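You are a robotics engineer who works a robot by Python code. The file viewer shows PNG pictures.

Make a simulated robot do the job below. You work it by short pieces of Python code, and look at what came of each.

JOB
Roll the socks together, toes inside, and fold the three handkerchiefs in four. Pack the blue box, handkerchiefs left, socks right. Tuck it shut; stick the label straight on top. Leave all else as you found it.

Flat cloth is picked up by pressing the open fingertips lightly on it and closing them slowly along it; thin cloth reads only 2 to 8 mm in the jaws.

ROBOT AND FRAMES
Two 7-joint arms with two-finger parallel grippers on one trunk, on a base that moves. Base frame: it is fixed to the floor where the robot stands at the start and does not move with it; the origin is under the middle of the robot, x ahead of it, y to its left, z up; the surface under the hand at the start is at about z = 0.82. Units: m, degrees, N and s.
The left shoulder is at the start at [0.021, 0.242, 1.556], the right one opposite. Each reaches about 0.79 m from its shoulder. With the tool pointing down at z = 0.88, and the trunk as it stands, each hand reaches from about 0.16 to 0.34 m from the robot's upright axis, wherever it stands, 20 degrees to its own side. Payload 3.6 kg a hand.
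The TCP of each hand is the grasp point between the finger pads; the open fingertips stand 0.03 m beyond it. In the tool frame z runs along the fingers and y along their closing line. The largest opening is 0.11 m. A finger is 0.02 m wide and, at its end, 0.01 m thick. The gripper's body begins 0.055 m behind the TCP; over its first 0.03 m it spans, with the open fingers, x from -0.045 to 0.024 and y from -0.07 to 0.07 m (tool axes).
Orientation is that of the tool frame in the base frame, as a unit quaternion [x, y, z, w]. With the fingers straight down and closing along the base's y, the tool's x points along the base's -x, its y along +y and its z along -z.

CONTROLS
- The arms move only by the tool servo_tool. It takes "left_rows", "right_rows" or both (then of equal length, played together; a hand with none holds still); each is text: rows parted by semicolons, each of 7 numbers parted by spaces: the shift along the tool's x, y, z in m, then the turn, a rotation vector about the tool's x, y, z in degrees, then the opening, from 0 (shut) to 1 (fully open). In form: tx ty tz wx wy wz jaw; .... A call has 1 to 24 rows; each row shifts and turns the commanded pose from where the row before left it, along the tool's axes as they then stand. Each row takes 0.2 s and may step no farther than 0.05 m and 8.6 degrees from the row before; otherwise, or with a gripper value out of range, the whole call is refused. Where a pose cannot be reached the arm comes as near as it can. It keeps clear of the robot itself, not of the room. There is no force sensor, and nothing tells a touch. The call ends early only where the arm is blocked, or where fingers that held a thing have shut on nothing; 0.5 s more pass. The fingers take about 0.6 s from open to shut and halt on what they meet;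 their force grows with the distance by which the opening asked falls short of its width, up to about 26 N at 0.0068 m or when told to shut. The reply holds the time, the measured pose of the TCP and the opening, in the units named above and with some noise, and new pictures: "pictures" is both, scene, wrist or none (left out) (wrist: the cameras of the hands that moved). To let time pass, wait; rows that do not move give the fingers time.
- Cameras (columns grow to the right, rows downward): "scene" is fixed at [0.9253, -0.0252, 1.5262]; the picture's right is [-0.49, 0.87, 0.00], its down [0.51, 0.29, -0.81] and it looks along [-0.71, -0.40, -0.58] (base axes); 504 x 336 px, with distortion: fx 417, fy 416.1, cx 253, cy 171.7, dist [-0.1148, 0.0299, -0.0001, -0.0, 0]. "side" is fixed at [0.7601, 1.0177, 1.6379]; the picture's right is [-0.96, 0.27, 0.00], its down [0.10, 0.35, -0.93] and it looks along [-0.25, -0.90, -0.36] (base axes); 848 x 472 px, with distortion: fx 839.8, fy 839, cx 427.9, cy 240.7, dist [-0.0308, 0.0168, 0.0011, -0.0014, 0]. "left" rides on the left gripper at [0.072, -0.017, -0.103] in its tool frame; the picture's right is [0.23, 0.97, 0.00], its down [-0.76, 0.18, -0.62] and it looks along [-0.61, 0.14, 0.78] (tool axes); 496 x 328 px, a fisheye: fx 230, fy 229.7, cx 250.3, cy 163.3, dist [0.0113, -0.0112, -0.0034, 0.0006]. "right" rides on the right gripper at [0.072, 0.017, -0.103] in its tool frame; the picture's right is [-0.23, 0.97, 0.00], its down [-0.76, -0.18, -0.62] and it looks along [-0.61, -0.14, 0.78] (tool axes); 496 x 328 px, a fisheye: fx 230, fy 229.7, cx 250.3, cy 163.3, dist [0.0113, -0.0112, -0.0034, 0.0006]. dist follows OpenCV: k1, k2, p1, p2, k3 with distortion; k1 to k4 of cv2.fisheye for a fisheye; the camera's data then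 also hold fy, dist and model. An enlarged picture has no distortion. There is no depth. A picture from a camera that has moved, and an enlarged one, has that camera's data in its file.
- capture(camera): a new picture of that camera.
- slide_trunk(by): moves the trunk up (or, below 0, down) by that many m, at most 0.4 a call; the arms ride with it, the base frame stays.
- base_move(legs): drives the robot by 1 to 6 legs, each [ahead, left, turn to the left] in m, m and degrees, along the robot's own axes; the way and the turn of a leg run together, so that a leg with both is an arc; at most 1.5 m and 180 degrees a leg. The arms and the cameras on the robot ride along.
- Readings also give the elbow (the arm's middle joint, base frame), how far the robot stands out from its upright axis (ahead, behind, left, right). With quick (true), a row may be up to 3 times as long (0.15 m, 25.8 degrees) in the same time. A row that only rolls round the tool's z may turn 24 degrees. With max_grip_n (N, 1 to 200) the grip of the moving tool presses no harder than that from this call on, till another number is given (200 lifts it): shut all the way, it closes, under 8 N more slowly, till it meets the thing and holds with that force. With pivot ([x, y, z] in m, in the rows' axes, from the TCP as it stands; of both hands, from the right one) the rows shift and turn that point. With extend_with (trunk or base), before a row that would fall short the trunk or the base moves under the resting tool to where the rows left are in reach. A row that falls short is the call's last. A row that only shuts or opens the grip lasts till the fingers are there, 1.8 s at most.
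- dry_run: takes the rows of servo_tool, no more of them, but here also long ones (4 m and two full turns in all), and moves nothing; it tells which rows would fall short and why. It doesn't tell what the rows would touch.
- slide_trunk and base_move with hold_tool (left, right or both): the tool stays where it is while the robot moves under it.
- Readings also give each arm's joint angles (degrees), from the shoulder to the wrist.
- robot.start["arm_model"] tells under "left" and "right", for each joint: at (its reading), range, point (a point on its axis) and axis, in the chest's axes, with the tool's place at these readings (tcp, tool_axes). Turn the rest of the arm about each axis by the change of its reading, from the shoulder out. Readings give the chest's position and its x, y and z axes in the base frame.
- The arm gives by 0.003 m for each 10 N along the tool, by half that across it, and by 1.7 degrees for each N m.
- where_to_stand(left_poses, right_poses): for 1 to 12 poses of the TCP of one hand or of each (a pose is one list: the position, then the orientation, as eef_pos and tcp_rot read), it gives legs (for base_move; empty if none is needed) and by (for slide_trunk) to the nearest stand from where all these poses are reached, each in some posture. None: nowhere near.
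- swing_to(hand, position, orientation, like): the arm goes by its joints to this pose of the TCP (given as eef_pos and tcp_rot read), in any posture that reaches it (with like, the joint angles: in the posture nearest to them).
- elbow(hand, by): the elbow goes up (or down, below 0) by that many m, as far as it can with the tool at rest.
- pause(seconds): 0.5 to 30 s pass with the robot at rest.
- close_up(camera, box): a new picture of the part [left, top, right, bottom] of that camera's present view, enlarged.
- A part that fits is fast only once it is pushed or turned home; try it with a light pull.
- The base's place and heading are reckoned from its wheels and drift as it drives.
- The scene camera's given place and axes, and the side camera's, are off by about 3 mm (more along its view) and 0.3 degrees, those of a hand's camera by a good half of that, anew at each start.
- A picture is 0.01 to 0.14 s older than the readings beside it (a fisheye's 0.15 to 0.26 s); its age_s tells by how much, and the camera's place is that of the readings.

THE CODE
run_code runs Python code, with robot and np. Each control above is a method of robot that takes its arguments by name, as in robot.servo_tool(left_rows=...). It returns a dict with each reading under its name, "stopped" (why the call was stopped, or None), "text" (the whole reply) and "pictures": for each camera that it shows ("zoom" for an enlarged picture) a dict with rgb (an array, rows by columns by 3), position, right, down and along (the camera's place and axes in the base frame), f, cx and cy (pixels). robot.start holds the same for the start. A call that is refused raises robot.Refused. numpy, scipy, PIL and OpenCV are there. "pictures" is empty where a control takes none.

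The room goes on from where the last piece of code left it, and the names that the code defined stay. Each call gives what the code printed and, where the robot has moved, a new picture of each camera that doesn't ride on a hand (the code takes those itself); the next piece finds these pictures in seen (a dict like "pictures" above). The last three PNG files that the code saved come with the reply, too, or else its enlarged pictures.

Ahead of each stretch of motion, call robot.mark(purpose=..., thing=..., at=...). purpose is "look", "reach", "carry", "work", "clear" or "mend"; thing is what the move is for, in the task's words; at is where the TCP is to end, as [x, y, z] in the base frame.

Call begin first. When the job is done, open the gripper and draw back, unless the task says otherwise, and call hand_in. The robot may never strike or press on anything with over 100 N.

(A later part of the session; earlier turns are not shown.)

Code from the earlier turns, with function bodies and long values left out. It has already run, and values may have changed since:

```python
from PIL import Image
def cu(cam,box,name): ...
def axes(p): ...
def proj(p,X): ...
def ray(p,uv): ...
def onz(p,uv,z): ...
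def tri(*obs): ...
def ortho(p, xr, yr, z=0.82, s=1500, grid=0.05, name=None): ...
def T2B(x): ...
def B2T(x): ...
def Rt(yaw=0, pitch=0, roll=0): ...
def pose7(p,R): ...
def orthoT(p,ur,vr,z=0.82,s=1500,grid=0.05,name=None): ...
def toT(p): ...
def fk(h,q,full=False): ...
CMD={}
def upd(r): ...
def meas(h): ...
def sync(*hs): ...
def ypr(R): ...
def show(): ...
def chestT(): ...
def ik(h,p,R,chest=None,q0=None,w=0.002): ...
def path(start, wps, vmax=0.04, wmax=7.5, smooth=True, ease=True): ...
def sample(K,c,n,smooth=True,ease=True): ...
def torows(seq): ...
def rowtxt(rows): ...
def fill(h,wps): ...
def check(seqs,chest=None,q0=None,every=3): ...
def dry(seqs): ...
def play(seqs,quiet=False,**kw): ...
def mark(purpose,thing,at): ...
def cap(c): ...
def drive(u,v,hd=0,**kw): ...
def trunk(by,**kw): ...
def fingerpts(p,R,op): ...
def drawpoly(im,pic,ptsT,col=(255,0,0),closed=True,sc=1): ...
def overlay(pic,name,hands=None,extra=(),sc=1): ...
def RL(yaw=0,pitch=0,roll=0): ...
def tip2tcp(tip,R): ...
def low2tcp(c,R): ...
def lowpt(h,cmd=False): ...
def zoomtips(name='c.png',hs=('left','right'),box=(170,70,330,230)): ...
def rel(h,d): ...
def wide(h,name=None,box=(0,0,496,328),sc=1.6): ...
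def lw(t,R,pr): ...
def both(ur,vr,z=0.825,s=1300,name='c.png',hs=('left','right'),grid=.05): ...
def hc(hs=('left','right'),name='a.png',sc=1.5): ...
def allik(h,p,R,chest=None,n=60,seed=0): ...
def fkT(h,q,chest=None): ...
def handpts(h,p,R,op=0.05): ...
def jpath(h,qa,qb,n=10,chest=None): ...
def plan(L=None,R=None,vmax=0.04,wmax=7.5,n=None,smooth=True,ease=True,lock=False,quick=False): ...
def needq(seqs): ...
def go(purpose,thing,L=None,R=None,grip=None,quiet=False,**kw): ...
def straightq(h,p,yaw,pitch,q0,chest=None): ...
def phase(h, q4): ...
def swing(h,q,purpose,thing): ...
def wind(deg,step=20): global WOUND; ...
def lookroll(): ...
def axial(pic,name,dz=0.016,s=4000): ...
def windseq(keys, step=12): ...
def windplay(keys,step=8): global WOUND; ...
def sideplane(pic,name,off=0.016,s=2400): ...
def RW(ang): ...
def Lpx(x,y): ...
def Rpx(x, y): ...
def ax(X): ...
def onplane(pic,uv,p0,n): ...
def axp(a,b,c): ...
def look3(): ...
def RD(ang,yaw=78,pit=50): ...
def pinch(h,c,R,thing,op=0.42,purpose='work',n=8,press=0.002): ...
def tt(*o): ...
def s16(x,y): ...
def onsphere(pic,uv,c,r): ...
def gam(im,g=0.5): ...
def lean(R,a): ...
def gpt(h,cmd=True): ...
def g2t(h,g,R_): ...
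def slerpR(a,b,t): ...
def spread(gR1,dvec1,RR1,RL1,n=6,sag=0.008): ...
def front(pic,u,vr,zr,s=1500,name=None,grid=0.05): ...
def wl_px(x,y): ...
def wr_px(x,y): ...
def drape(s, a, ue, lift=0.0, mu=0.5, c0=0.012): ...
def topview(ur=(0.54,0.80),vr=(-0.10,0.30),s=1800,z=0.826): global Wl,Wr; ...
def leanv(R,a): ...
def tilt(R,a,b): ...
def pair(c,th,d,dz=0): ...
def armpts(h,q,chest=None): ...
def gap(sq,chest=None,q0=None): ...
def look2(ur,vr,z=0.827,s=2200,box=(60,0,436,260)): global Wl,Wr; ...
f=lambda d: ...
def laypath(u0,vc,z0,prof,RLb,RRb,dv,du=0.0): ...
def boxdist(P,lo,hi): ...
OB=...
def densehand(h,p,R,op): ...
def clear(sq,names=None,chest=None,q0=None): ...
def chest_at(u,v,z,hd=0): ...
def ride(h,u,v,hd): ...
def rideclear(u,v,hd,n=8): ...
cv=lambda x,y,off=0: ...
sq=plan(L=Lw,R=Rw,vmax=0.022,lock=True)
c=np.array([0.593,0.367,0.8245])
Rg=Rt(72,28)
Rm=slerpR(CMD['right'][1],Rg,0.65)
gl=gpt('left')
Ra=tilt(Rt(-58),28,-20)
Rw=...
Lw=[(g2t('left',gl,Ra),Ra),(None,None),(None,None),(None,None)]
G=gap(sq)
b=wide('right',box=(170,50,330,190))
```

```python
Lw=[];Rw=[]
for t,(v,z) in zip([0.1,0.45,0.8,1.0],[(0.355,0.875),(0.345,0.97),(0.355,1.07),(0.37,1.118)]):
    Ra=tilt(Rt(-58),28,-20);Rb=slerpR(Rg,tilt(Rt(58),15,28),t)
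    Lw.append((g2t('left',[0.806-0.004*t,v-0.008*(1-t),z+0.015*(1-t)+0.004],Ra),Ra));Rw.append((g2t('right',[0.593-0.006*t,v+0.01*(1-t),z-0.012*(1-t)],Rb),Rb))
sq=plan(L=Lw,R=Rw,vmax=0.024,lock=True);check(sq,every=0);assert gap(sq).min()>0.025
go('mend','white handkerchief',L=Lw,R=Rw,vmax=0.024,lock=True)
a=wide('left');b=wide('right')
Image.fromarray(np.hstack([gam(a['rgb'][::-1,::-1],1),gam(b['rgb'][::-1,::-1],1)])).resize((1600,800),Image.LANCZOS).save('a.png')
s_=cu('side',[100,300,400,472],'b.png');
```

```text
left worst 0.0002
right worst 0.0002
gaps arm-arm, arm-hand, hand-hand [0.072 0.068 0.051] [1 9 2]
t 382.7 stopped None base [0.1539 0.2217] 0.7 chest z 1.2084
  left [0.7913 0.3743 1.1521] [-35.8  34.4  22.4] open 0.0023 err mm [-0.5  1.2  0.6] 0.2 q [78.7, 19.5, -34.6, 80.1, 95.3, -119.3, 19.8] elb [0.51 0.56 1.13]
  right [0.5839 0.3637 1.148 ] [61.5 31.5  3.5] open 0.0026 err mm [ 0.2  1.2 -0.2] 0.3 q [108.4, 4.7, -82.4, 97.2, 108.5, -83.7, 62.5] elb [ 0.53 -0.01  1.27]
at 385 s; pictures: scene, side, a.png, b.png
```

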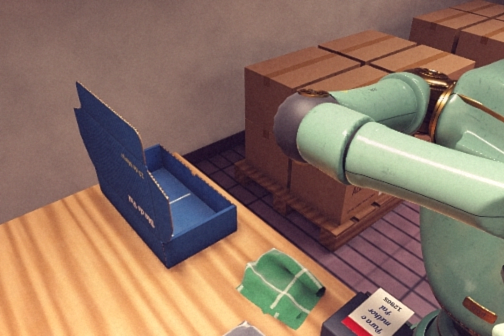

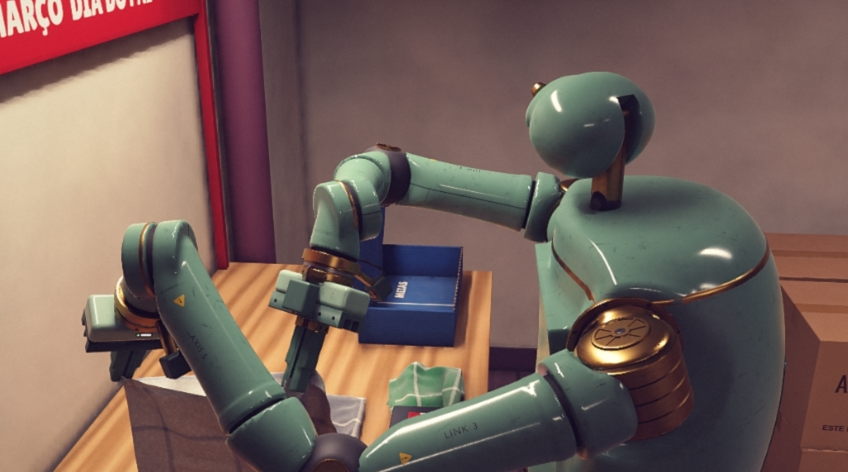

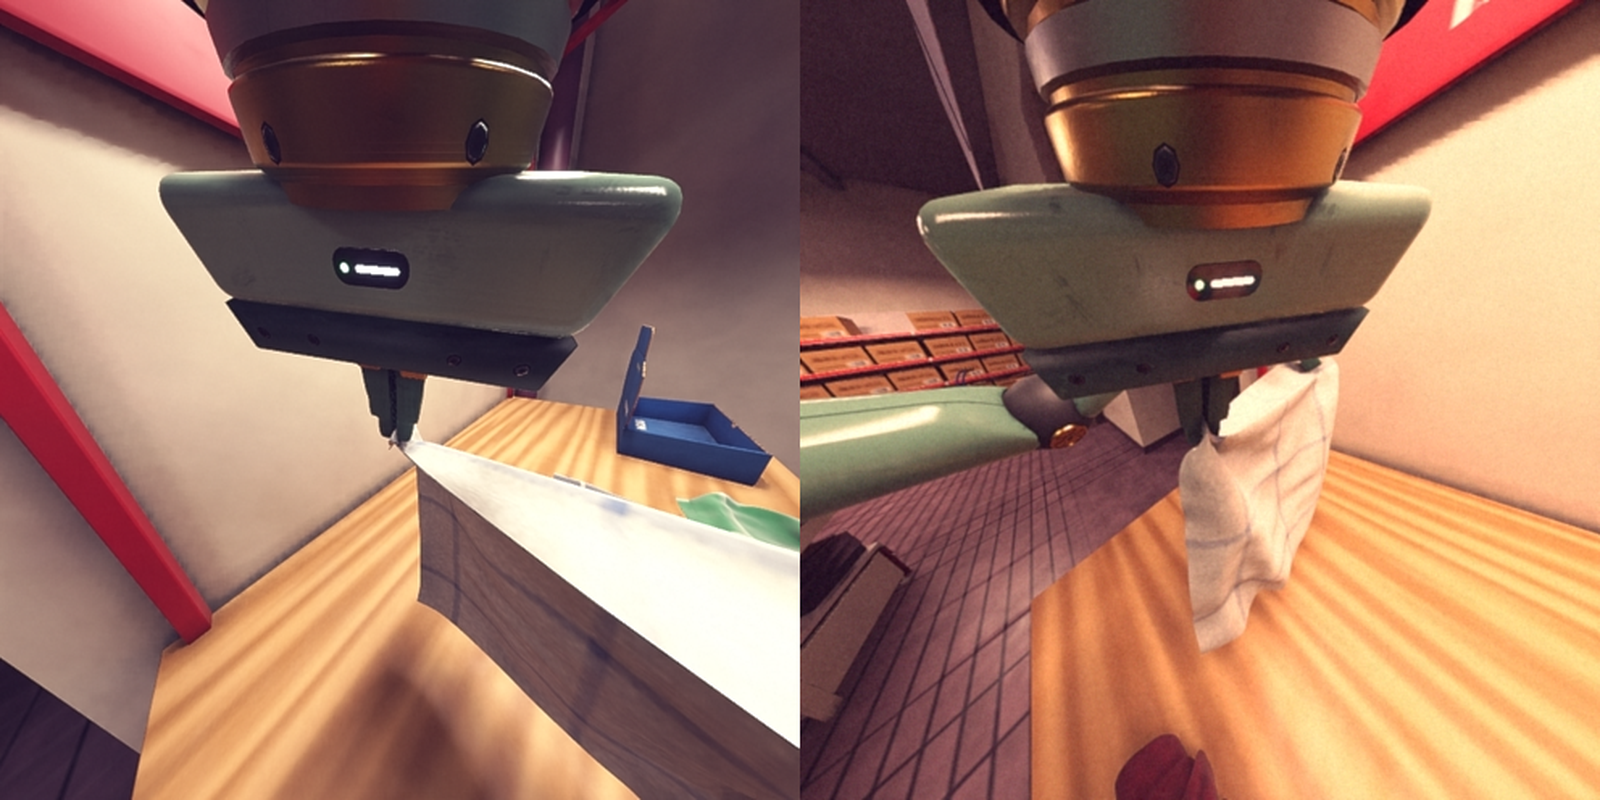

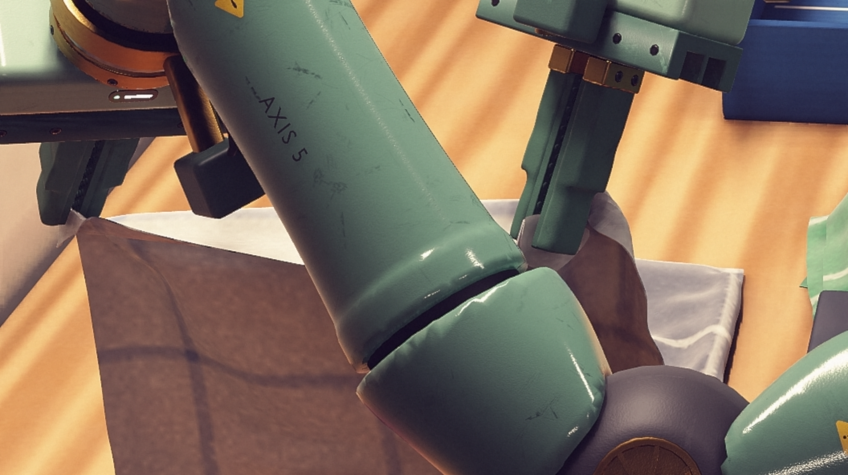

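```python
b=wide('right',box=(130,0,330,190));Image.fromarray(gam(b['rgb'][::-1,::-1],1.0)).resize((800,800),Image.LANCZOS).save('c.png')
sL,sR=0.255,0.25;ve=0.372
Lw=[];Rw=[]
for t,aa in zip([0.1,0.3,0.55,0.8,1.0],[0.0,0.02,0.045,0.07,0.092]):
    dl=drape(sL,aa,ve,0.008);dr=drape(sR,aa,ve,0.008)
    if aa==0: dl[0]-=0.018;dr[0]-=0.018
    Ra=tilt(Rt(-58),28+4*t,-20);Rb=tilt(Rt(58),15-4*t,28-8*t)
    Lw.append((g2t('left',[0.801,dl[0],dl[1]],Ra),Ra));Rw.append((g2t('right',[0.588,dr[0],dr[1]],Rb),Rb))
sq=plan(L=Lw,R=Rw,vmax=0.02,lock=True);qq=check(sq,every=0);G=gap(sq)
assert G.min()>0.025 and clear(sq)>0.02
go('work','white handkerchief',L=Lw,R=Rw,vmax=0.02,lock=True)
look2((0.50,0.87),(0.12,0.42),z=0.825,box=(0,0,436,260))
```

```text
left worst 0.0002
right worst 0.0002
gaps arm-arm, arm-hand, hand-hand [0.071 0.068 0.049] [15 15 15]
left {}
right {}
t 388.5 stopped None base [0.1539 0.2217] 0.7 chest z 1.2084
  left [0.7877 0.1816 0.9709] [-32.   38.   26.1] open 0.0022 err mm [-1.1  0.5  1.2] 0.3 q [64.2, -0.9, -50.0, 69.3, 55.8, -85.5, 15.7] elb [0.49 0.44 1.05]
  right [0.5878 0.1766 0.9666] [61.2 22.9  3.2] open 0.0026 err mm [ 0.9 -0.1 -0.8] 0.1 q [89.1, 35.3, -93.1, 118.2, 92.5, -77.1, 49.9] elb [ 0.49 -0.17  1.16]
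at 389 s; pictures: scene, side, c.png, b.png, a.png
```

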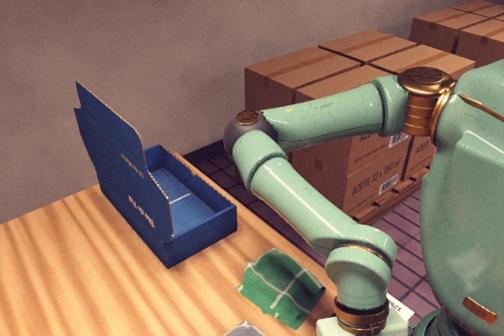

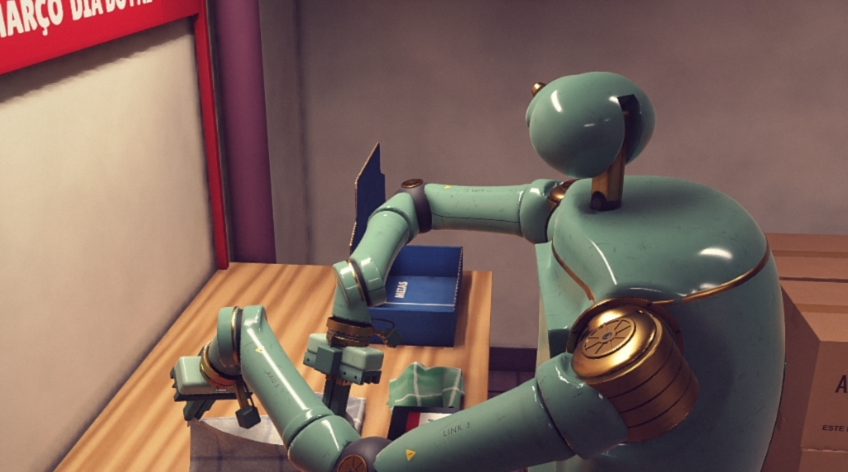

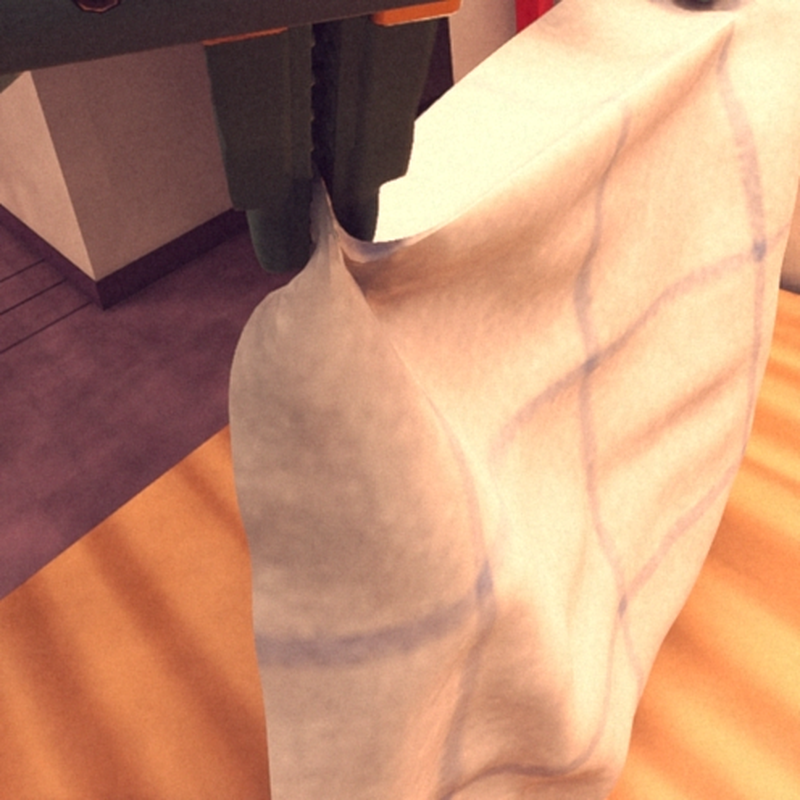

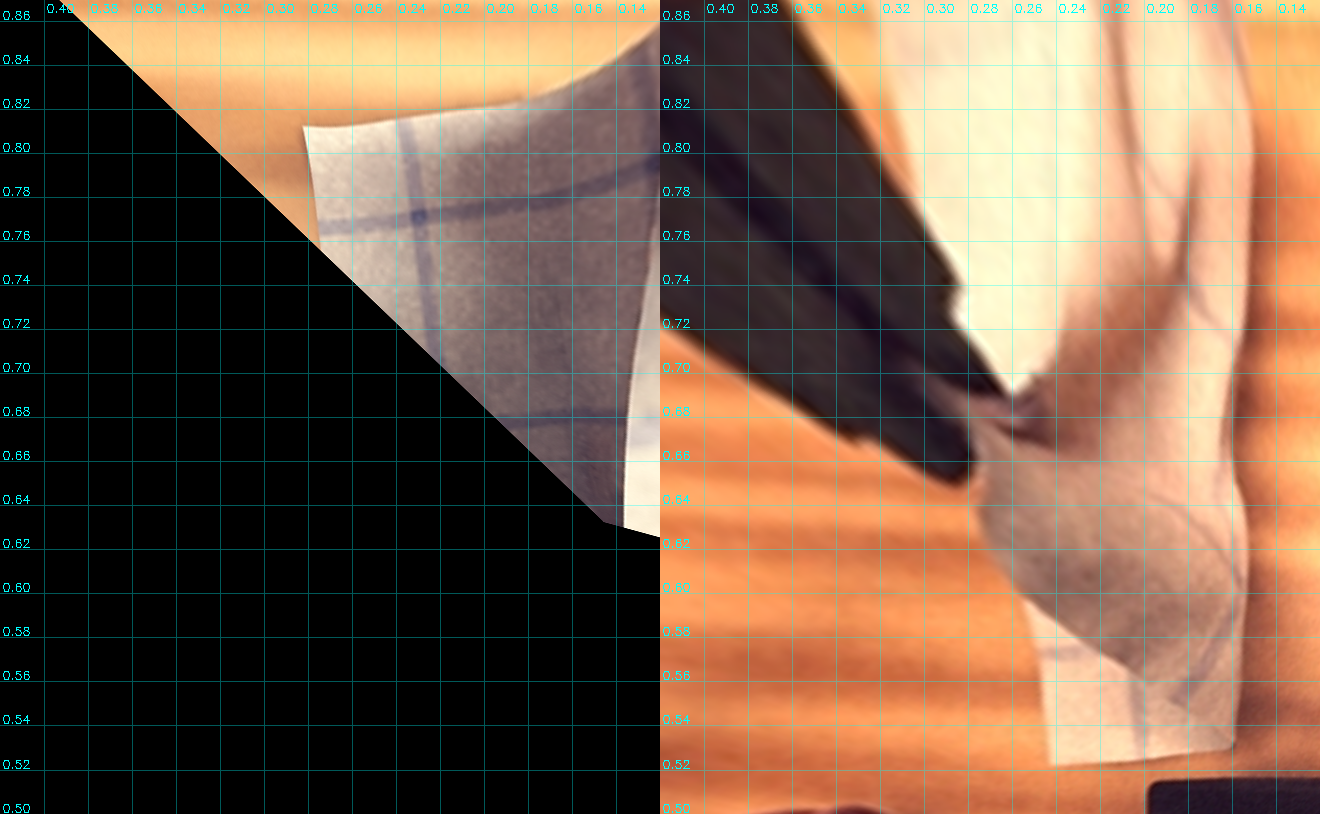

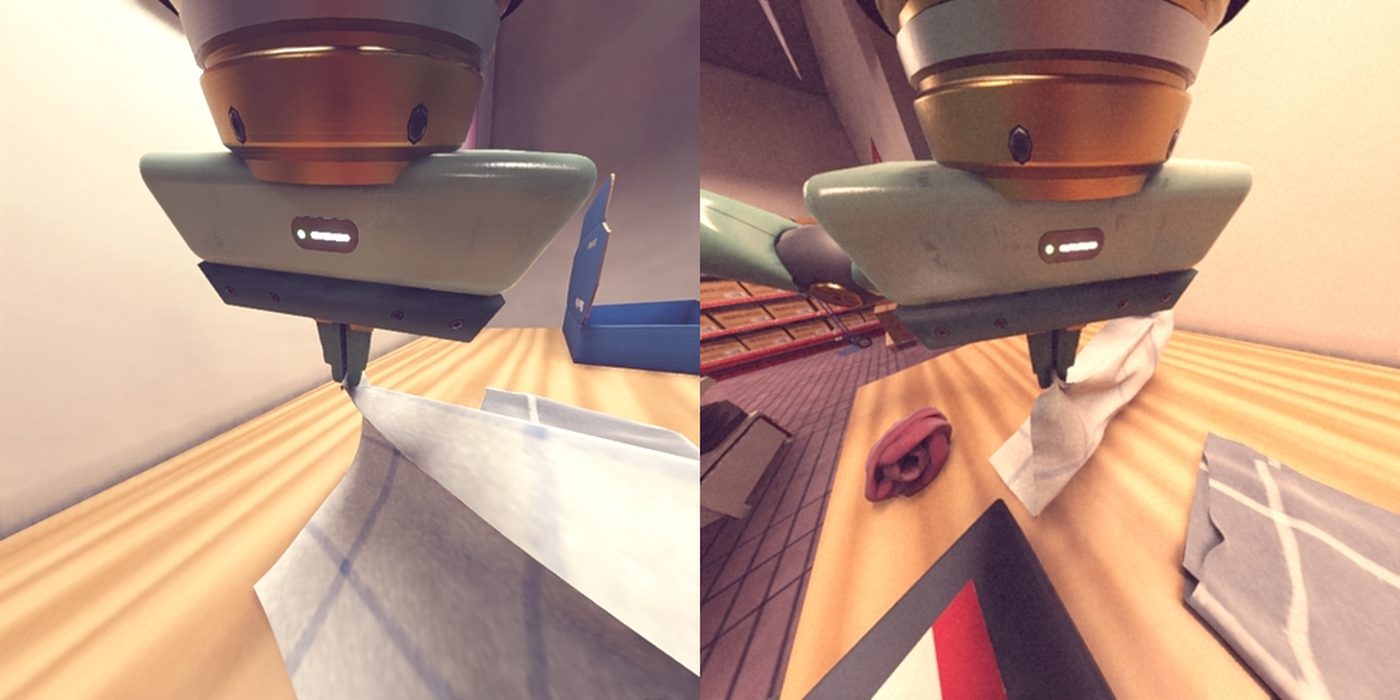

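```python
Lp=[(0.800,0.185,0.937),(0.796,0.215,0.912),(0.790,0.243,0.880),(0.788,0.252,0.864)]
Rp_=[(0.588,0.160,0.915),(0.586,0.172,0.893),(0.582,0.194,0.870),(0.581,0.201,0.858)]
Lw=[];Rw=[]
for t,l,r in zip([0.2,0.5,0.85,1.0],Lp,Rp_):
    Ra=tilt(Rt(-58+4*t),31-2*t,-20+14*t);Rb=tilt(Rt(58+4*t),11-5*t,20+2*t)
    Lw.append((g2t('left',l,Ra),Ra));Rw.append((g2t('right',r,Rb),Rb));print(round(np.linalg.norm(np.array(l)-r),3))
sq=plan(L=Lw,R=Rw,vmax=0.016,lock=True);qq=check(sq,every=0);G=gap(sq)
assert G.min()>0.02 and clear(sq)>0.012
go('work','white handkerchief',L=Lw,R=Rw,vmax=0.016,lock=True)
look2((0.50,0.87),(0.06,0.34),z=0.827,box=(0,0,436,260))
```

```text
0.215
0.215
0.214
0.213
left worst 0.0002
right worst 0.0001
gaps arm-arm, arm-hand, hand-hand [0.071 0.068 0.049] [0 0 0]
left {}
right {'disp': (0.034, 9, 'hand')}
t 390.7 stopped None base [0.1539 0.2217] 0.7 chest z 1.2084
  left [0.7762 0.249  0.8941] [-12.3  29.8  41.7] open 0.0023 err mm [-1.7  1.1  0.7] 0.3 q [58.9, 3.7, -53.1, 69.6, 51.7, -91.4, 20.6] elb [0.47 0.47 1.02]
  right [0.5832 0.1963 0.8883] [74.5 22.6 12.3] open 0.0026 err mm [ 1.2 -0.8 -0.8] 0.3 q [78.9, 31.0, -94.9, 109.4, 86.3, -69.9, 39.1] elb [ 0.49 -0.15  1.11]
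at 391 s; pictures: scene, side, b.png, a.png
```

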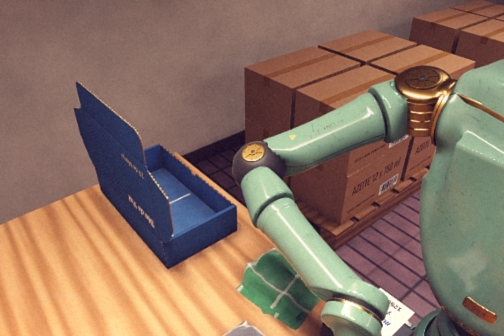

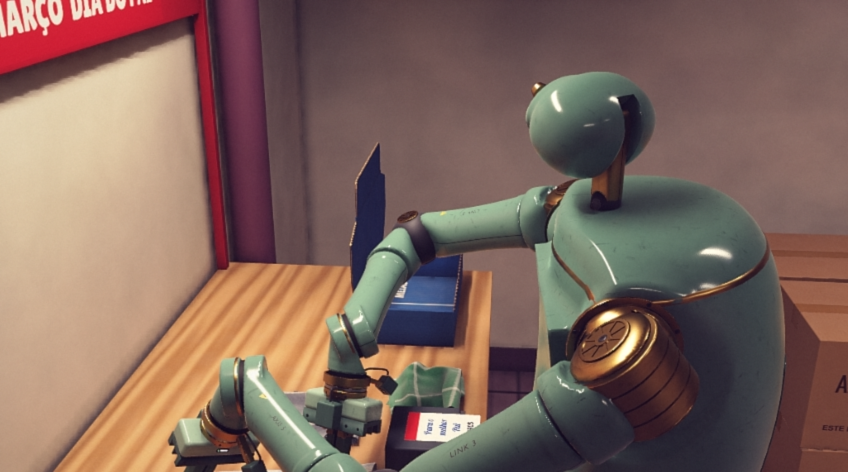

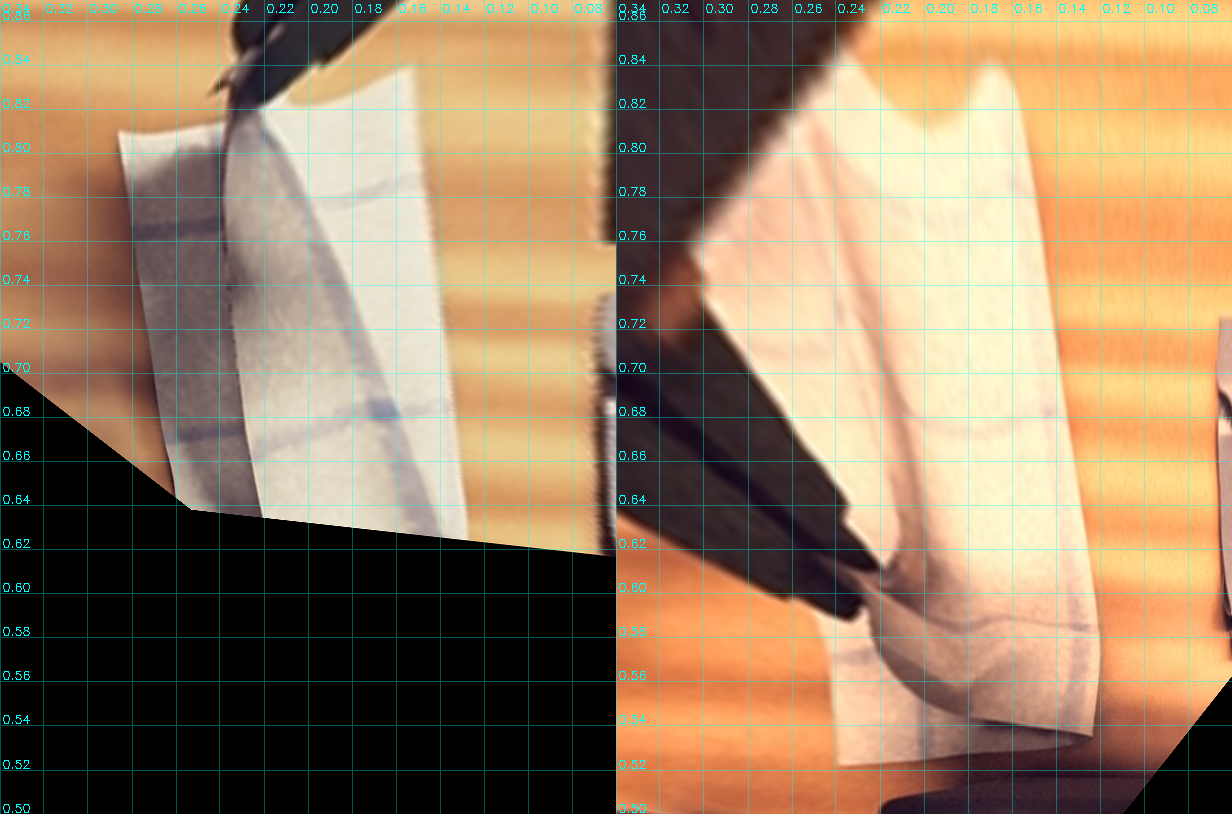

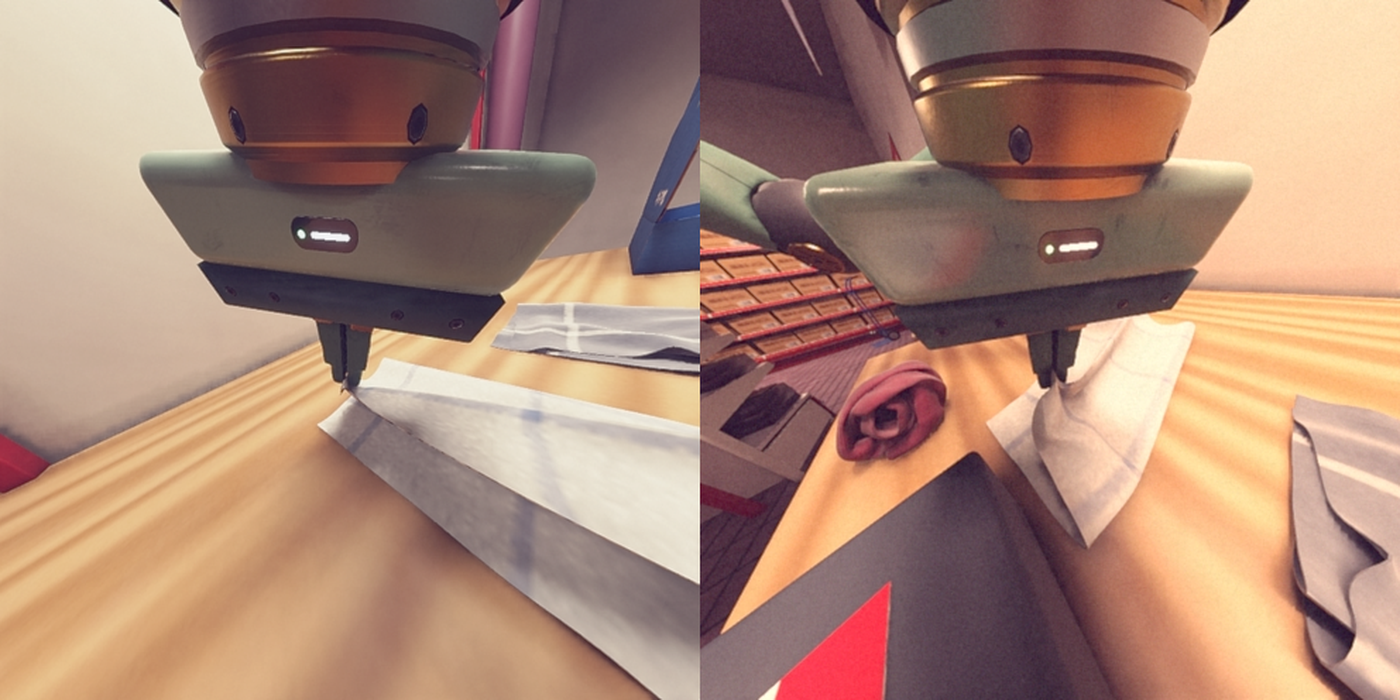

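```python
go('clear','white handkerchief',L=[(rel('left',[0,-0.009,0]),None,0.0),(rel('left',[0,-0.009,0]),None,0.45),(rel('left',[0,-0.008,0.006]),None,0.45),(rel('left',[-0.012,0.016,0.045]),tilt(Rt(-66),22,-10),0.5)],
   R=[(None,None,0.0),(None,None,0.45),(rel('right',[0,-0.001,0.006]),None,0.45),(rel('right',[0.012,-0.025,0.045]),tilt(Rt(70),5,20),0.5)],n=7,ease=False,lock=True)
look2((0.50,0.87),(0.06,0.34),z=0.827,box=(0,0,436,260))
```

```text
t 392.7 stopped None base [0.1539 0.2217] 0.7 chest z 1.2084
  left [0.7657 0.2651 0.9388] [-24.6  24.5  41.3] open 0.0536 err mm [-0.2  1.2  0.4] 0.3 q [62.1, 6.9, -48.8, 74.5, 67.6, -103.2, 11.2] elb [0.48 0.48 1.04]
  right [0.5952 0.172  0.9336] [75.7 20.8  5.7] open 0.0557 err mm [ 1.2 -0.  -0.5] 0.2 q [85.3, 34.6, -93.2, 111.3, 96.9, -74.9, 29.3] elb [ 0.49 -0.17  1.15]
at 393 s; pictures: scene, side, b.png, a.png
```

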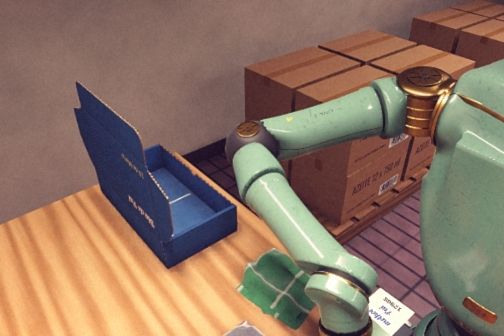

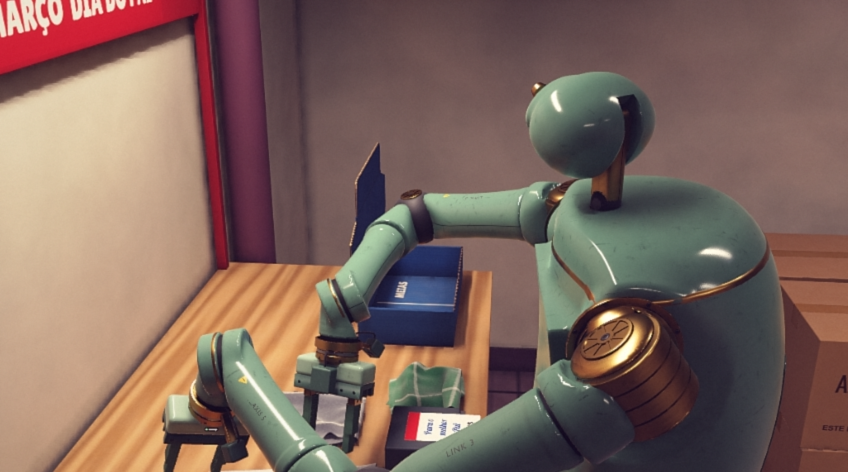

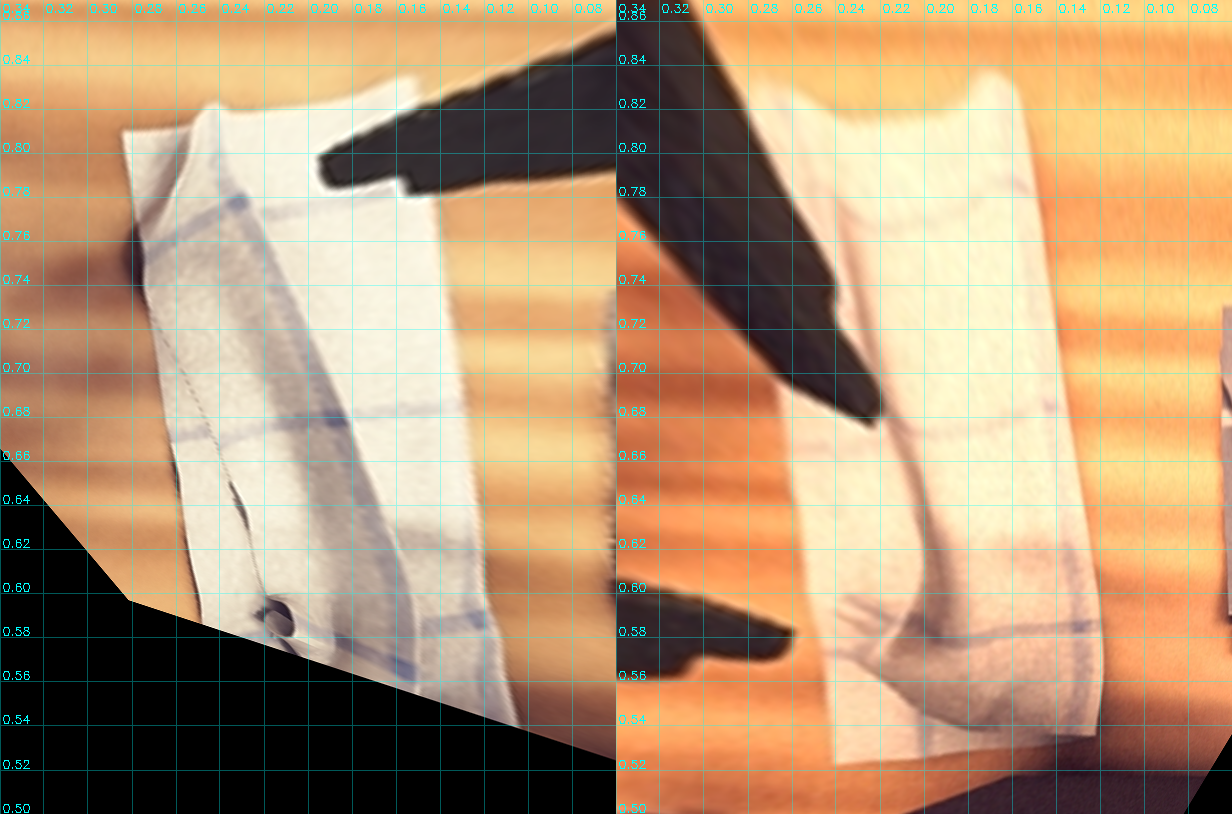

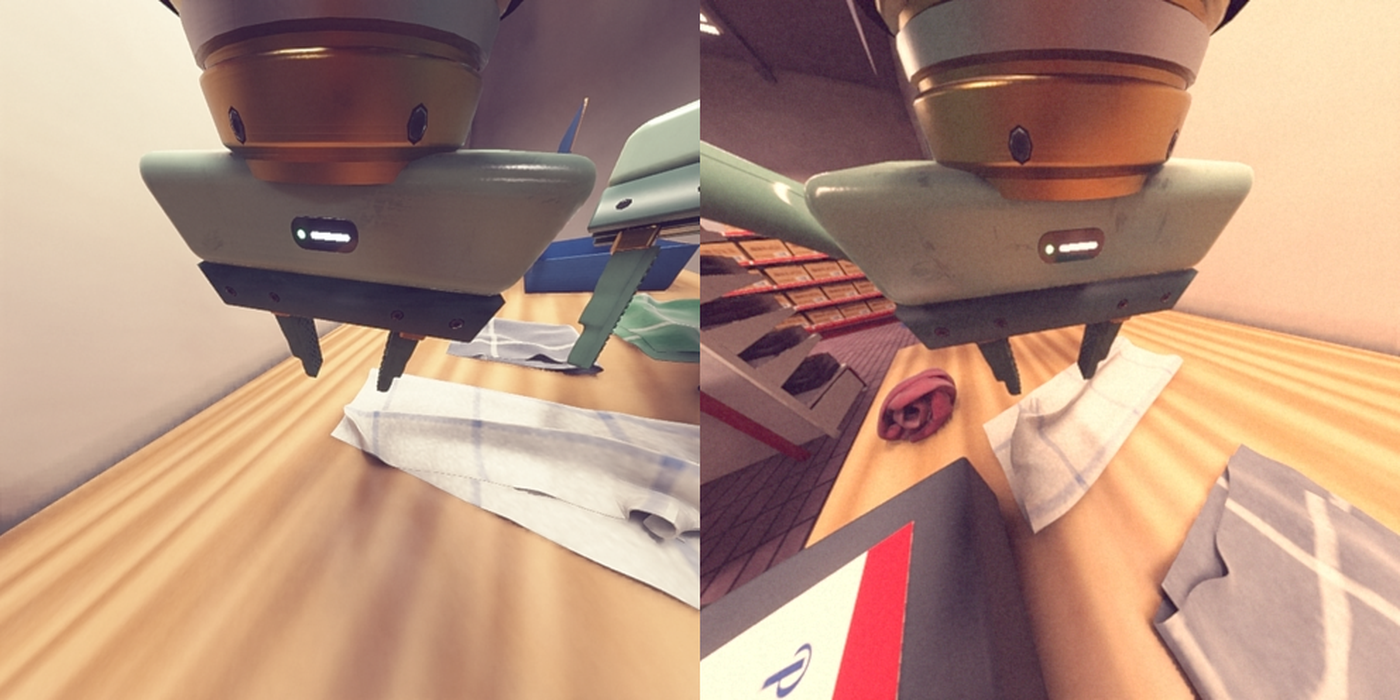

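```python
ea=np.array([0.991,0.134,0]);eb=np.array([-0.134,0.991,0])
RLp=Rt(-82.5,12);RRp=Rt(97.5,12);cl=np.array([0.679,0.248,0.8275]);cr=np.array([0.693,0.146,0.8255])
RL2=Rt(-82.5,24);RR2=Rt(97.5,16)
Ra=slerpR(CMD['left'][1],RL2,0.6);Rb=slerpR(CMD['right'][1],RR2,0.6)
Lw=[(g2t('left',[0.725,0.262,0.895],Ra),Ra,0.55),(g2t('left',cl-0.015*eb+[0.003,0,0.04],RL2),RL2,0.56),(g2t('left',cl-0.021*eb+[0,0,0.018],RL2),RL2,0.56),(g2t('left',cl-0.021*eb+[0,0,0.001],RL2),RL2,0.56),(g2t('left',cl-0.01*eb,Rt(-82.5,18)),Rt(-82.5,18),0.56),(g2t('left',cl,RLp),RLp,0.56)]
Rw=[(g2t('right',[0.65,0.15,0.89],Rb),Rb,0.55),(g2t('right',cr+[-0.003,-0.002,0.025],RR2),RR2,0.56),(g2t('right',cr,RR2),RR2,0.56),(None,None,0.56),(None,None,0.56),(None,None,0.56)]
sq=plan(L=Lw,R=Rw,vmax=0.02,wmax=5,lock=True);print(len(sq['left']));qq=check(sq,every=0);G=gap(sq)
assert G.min()>0.015
go('reach','white handkerchief',L=Lw,R=Rw,vmax=0.02,wmax=5,lock=True)
print(gpt('left',False),gpt('right',False))
look2((0.50,0.87),(0.08,0.31),z=0.827,box=(60,0,436,260))
```

```text
13
left worst 0.0002
right worst 0.0001
gaps arm-arm, arm-hand, hand-hand [0.063 0.059 0.037] [12  8 10]
t 395.6 stopped None base [0.1539 0.2217] 0.7 chest z 1.2084
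  left [0.679  0.2464 0.8593] [-82.   12.2   0.5] open 0.0606 err mm [-0.4  0.9  0.6] 0.2 q [55.7, 6.7, -52.4, 73.8, 83.7, -111.2, 1.3] elb [0.46 0.48 1.01]
  right [0.6934 0.1462 0.8567] [97.2 15.7 -0.3] open 0.0617 err mm [ 0.5 -0.2 -0.1] 0.3 q [77.4, 23.0, -88.5, 73.0, 108.9, -80.3, -26.2] elb [ 0.5  -0.11  1.11]
[0.6787 0.2489 0.8281] [0.6935 0.1456 0.8254]
at 396 s; pictures: scene, side, b.png, a.png
```

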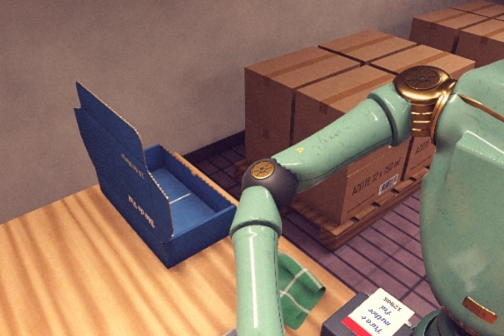

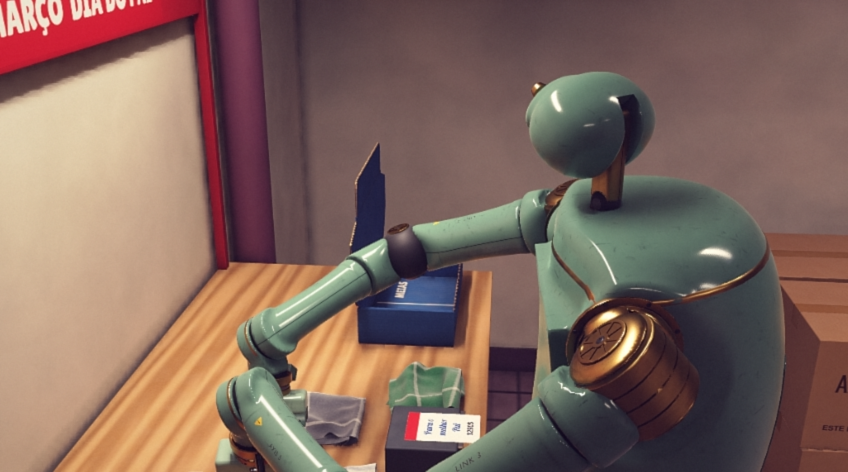

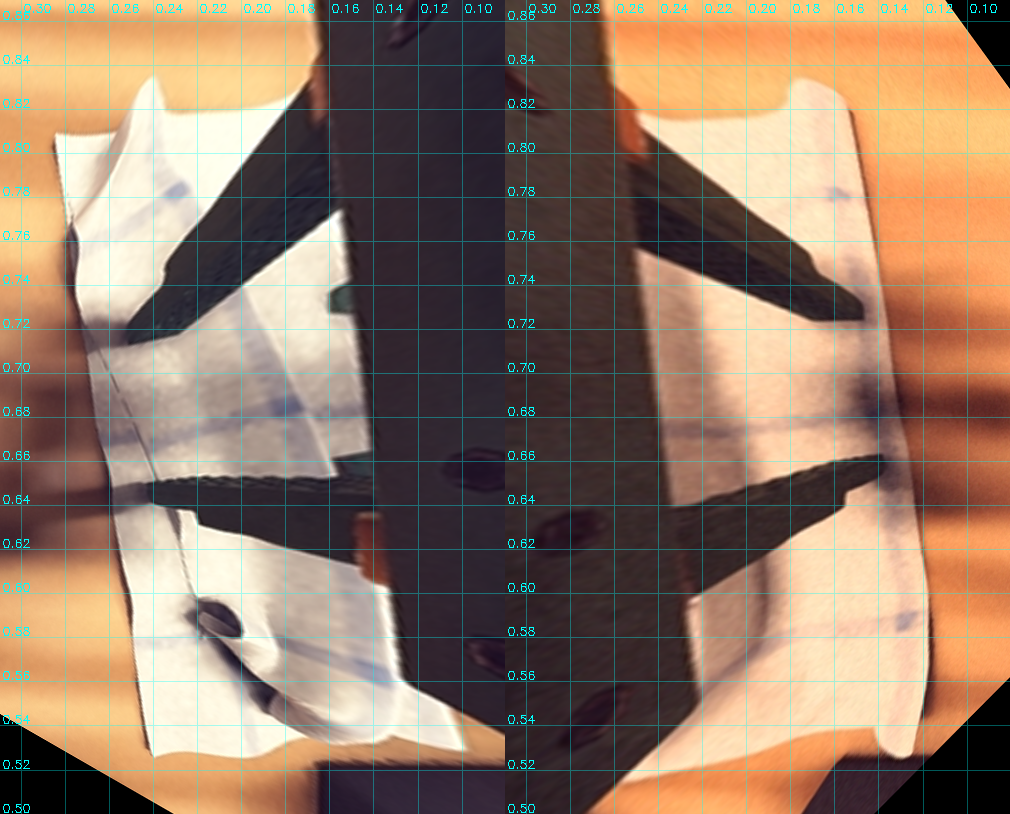

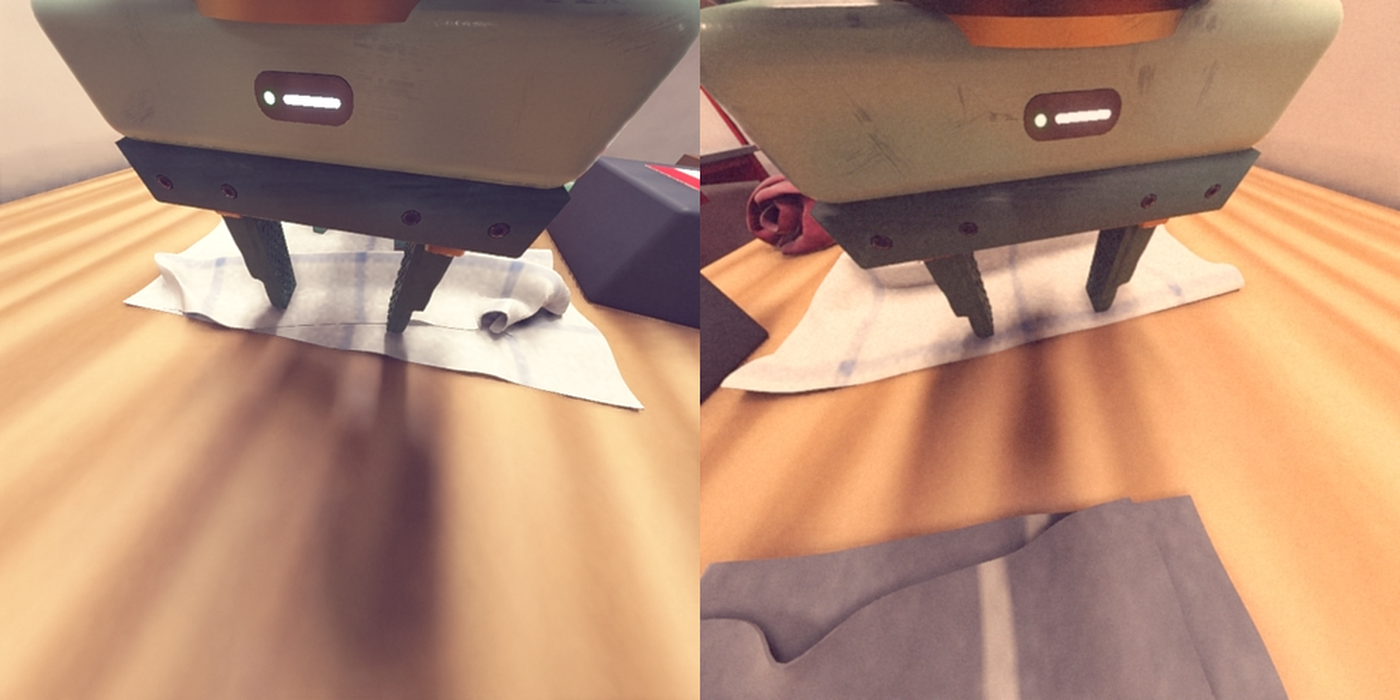

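```python
import inspect
print(OB)
show()
```

```text
{'disp': ([0.365, 0.04, 0.8], [0.535, 0.165, 0.899]), 'wing': ([0.615, -0.31, 0.9], [0.632, -0.24, 1.06]), 'lid': ([0.615, -0.66, 0.82], [0.635, -0.305, 1.155]), 'lwall': ([0.427, -0.305, 0.8], [0.63, -0.293, 0.904]), 'fwall': ([0.425, -0.65, 0.8], [0.437, -0.293, 0.904]), 'rwall': ([0.427, -0.651, 0.8], [0.63, -0.639, 0.904])}
t 395.6 stopped None base [0.1539 0.2217] 0.7 chest z 1.2084
  left [0.679  0.2464 0.8593] [-82.   12.2   0.5] open 0.0606 err mm [-0.4  0.9  0.6] 0.2 q [55.7, 6.7, -52.4, 73.8, 83.7, -111.2, 1.3] elb [0.46 0.48 1.01]
  right [0.6934 0.1462 0.8567] [97.2 15.7 -0.3] open 0.0617 err mm [ 0.5 -0.2 -0.1] 0.3 q [77.4, 23.0, -88.5, 73.0, 108.9, -80.3, -26.2] elb [ 0.5  -0.11  1.11]
at 396 s; pictures: none, as the robot has not moved
```

```python
look2((0.55,0.82),(0.08,0.32))
```

```text
at 396 s; pictures: b.png, a.png
```

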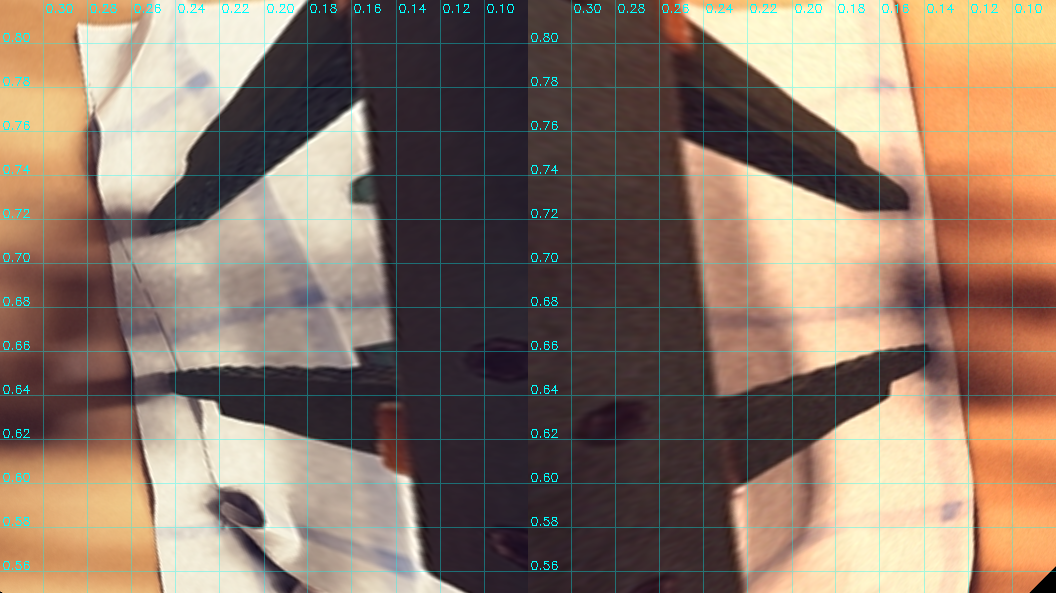

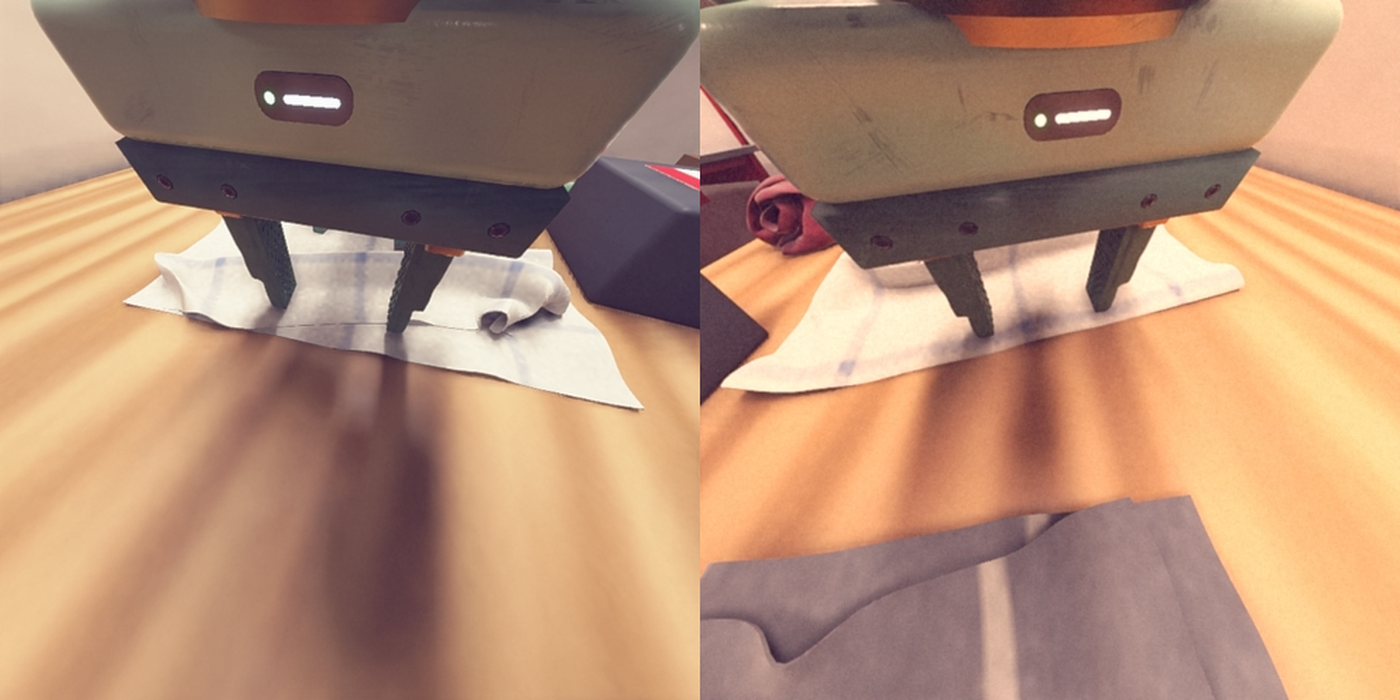

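```python
eb3=np.array([-0.134,0.991,0]);
pl=CMD['left'][0].copy()
Lw=[(pl+[0,0,0.005]-eb3*0.005,None,None),(pl+[0,0,0.005]-eb3*0.012,None,None),(pl-eb3*0.014+[0,0,-0.0015],None,None)]
gap(plan(L=Lw))
go('reach','white handkerchief',L=Lw,n=4)
print(lowpt('left'),lowpt('right'))
look2((0.55,0.82),(0.08,0.32))
```

```text
gaps arm-arm, arm-hand, hand-hand [0.049 0.051 0.023] [2 2 2]
t 396.6 stopped None base [0.1539 0.2217] 0.7 chest z 1.2084
  left [0.6805 0.2328 0.8577] [-82.5  12.1   0.1] open 0.0606 err mm [-0.7  1.2  0.5] 0.1 q [56.4, 4.5, -53.0, 71.3, 82.6, -110.1, 1.0] elb [0.47 0.47 1.01]
  right [0.6935 0.1462 0.8566] [97.2 15.7 -0.3] open 0.0617 err mm [ 0.6 -0.2 -0.2] 0.3 q [77.4, 23.0, -88.5, 73.0, 109.0, -80.3, -26.2] elb [ 0.5  -0.11  1.11]
[0.6802 0.2353 0.8265] [0.6936 0.1457 0.8253]
at 397 s; pictures: scene, side, b.png, a.png
```

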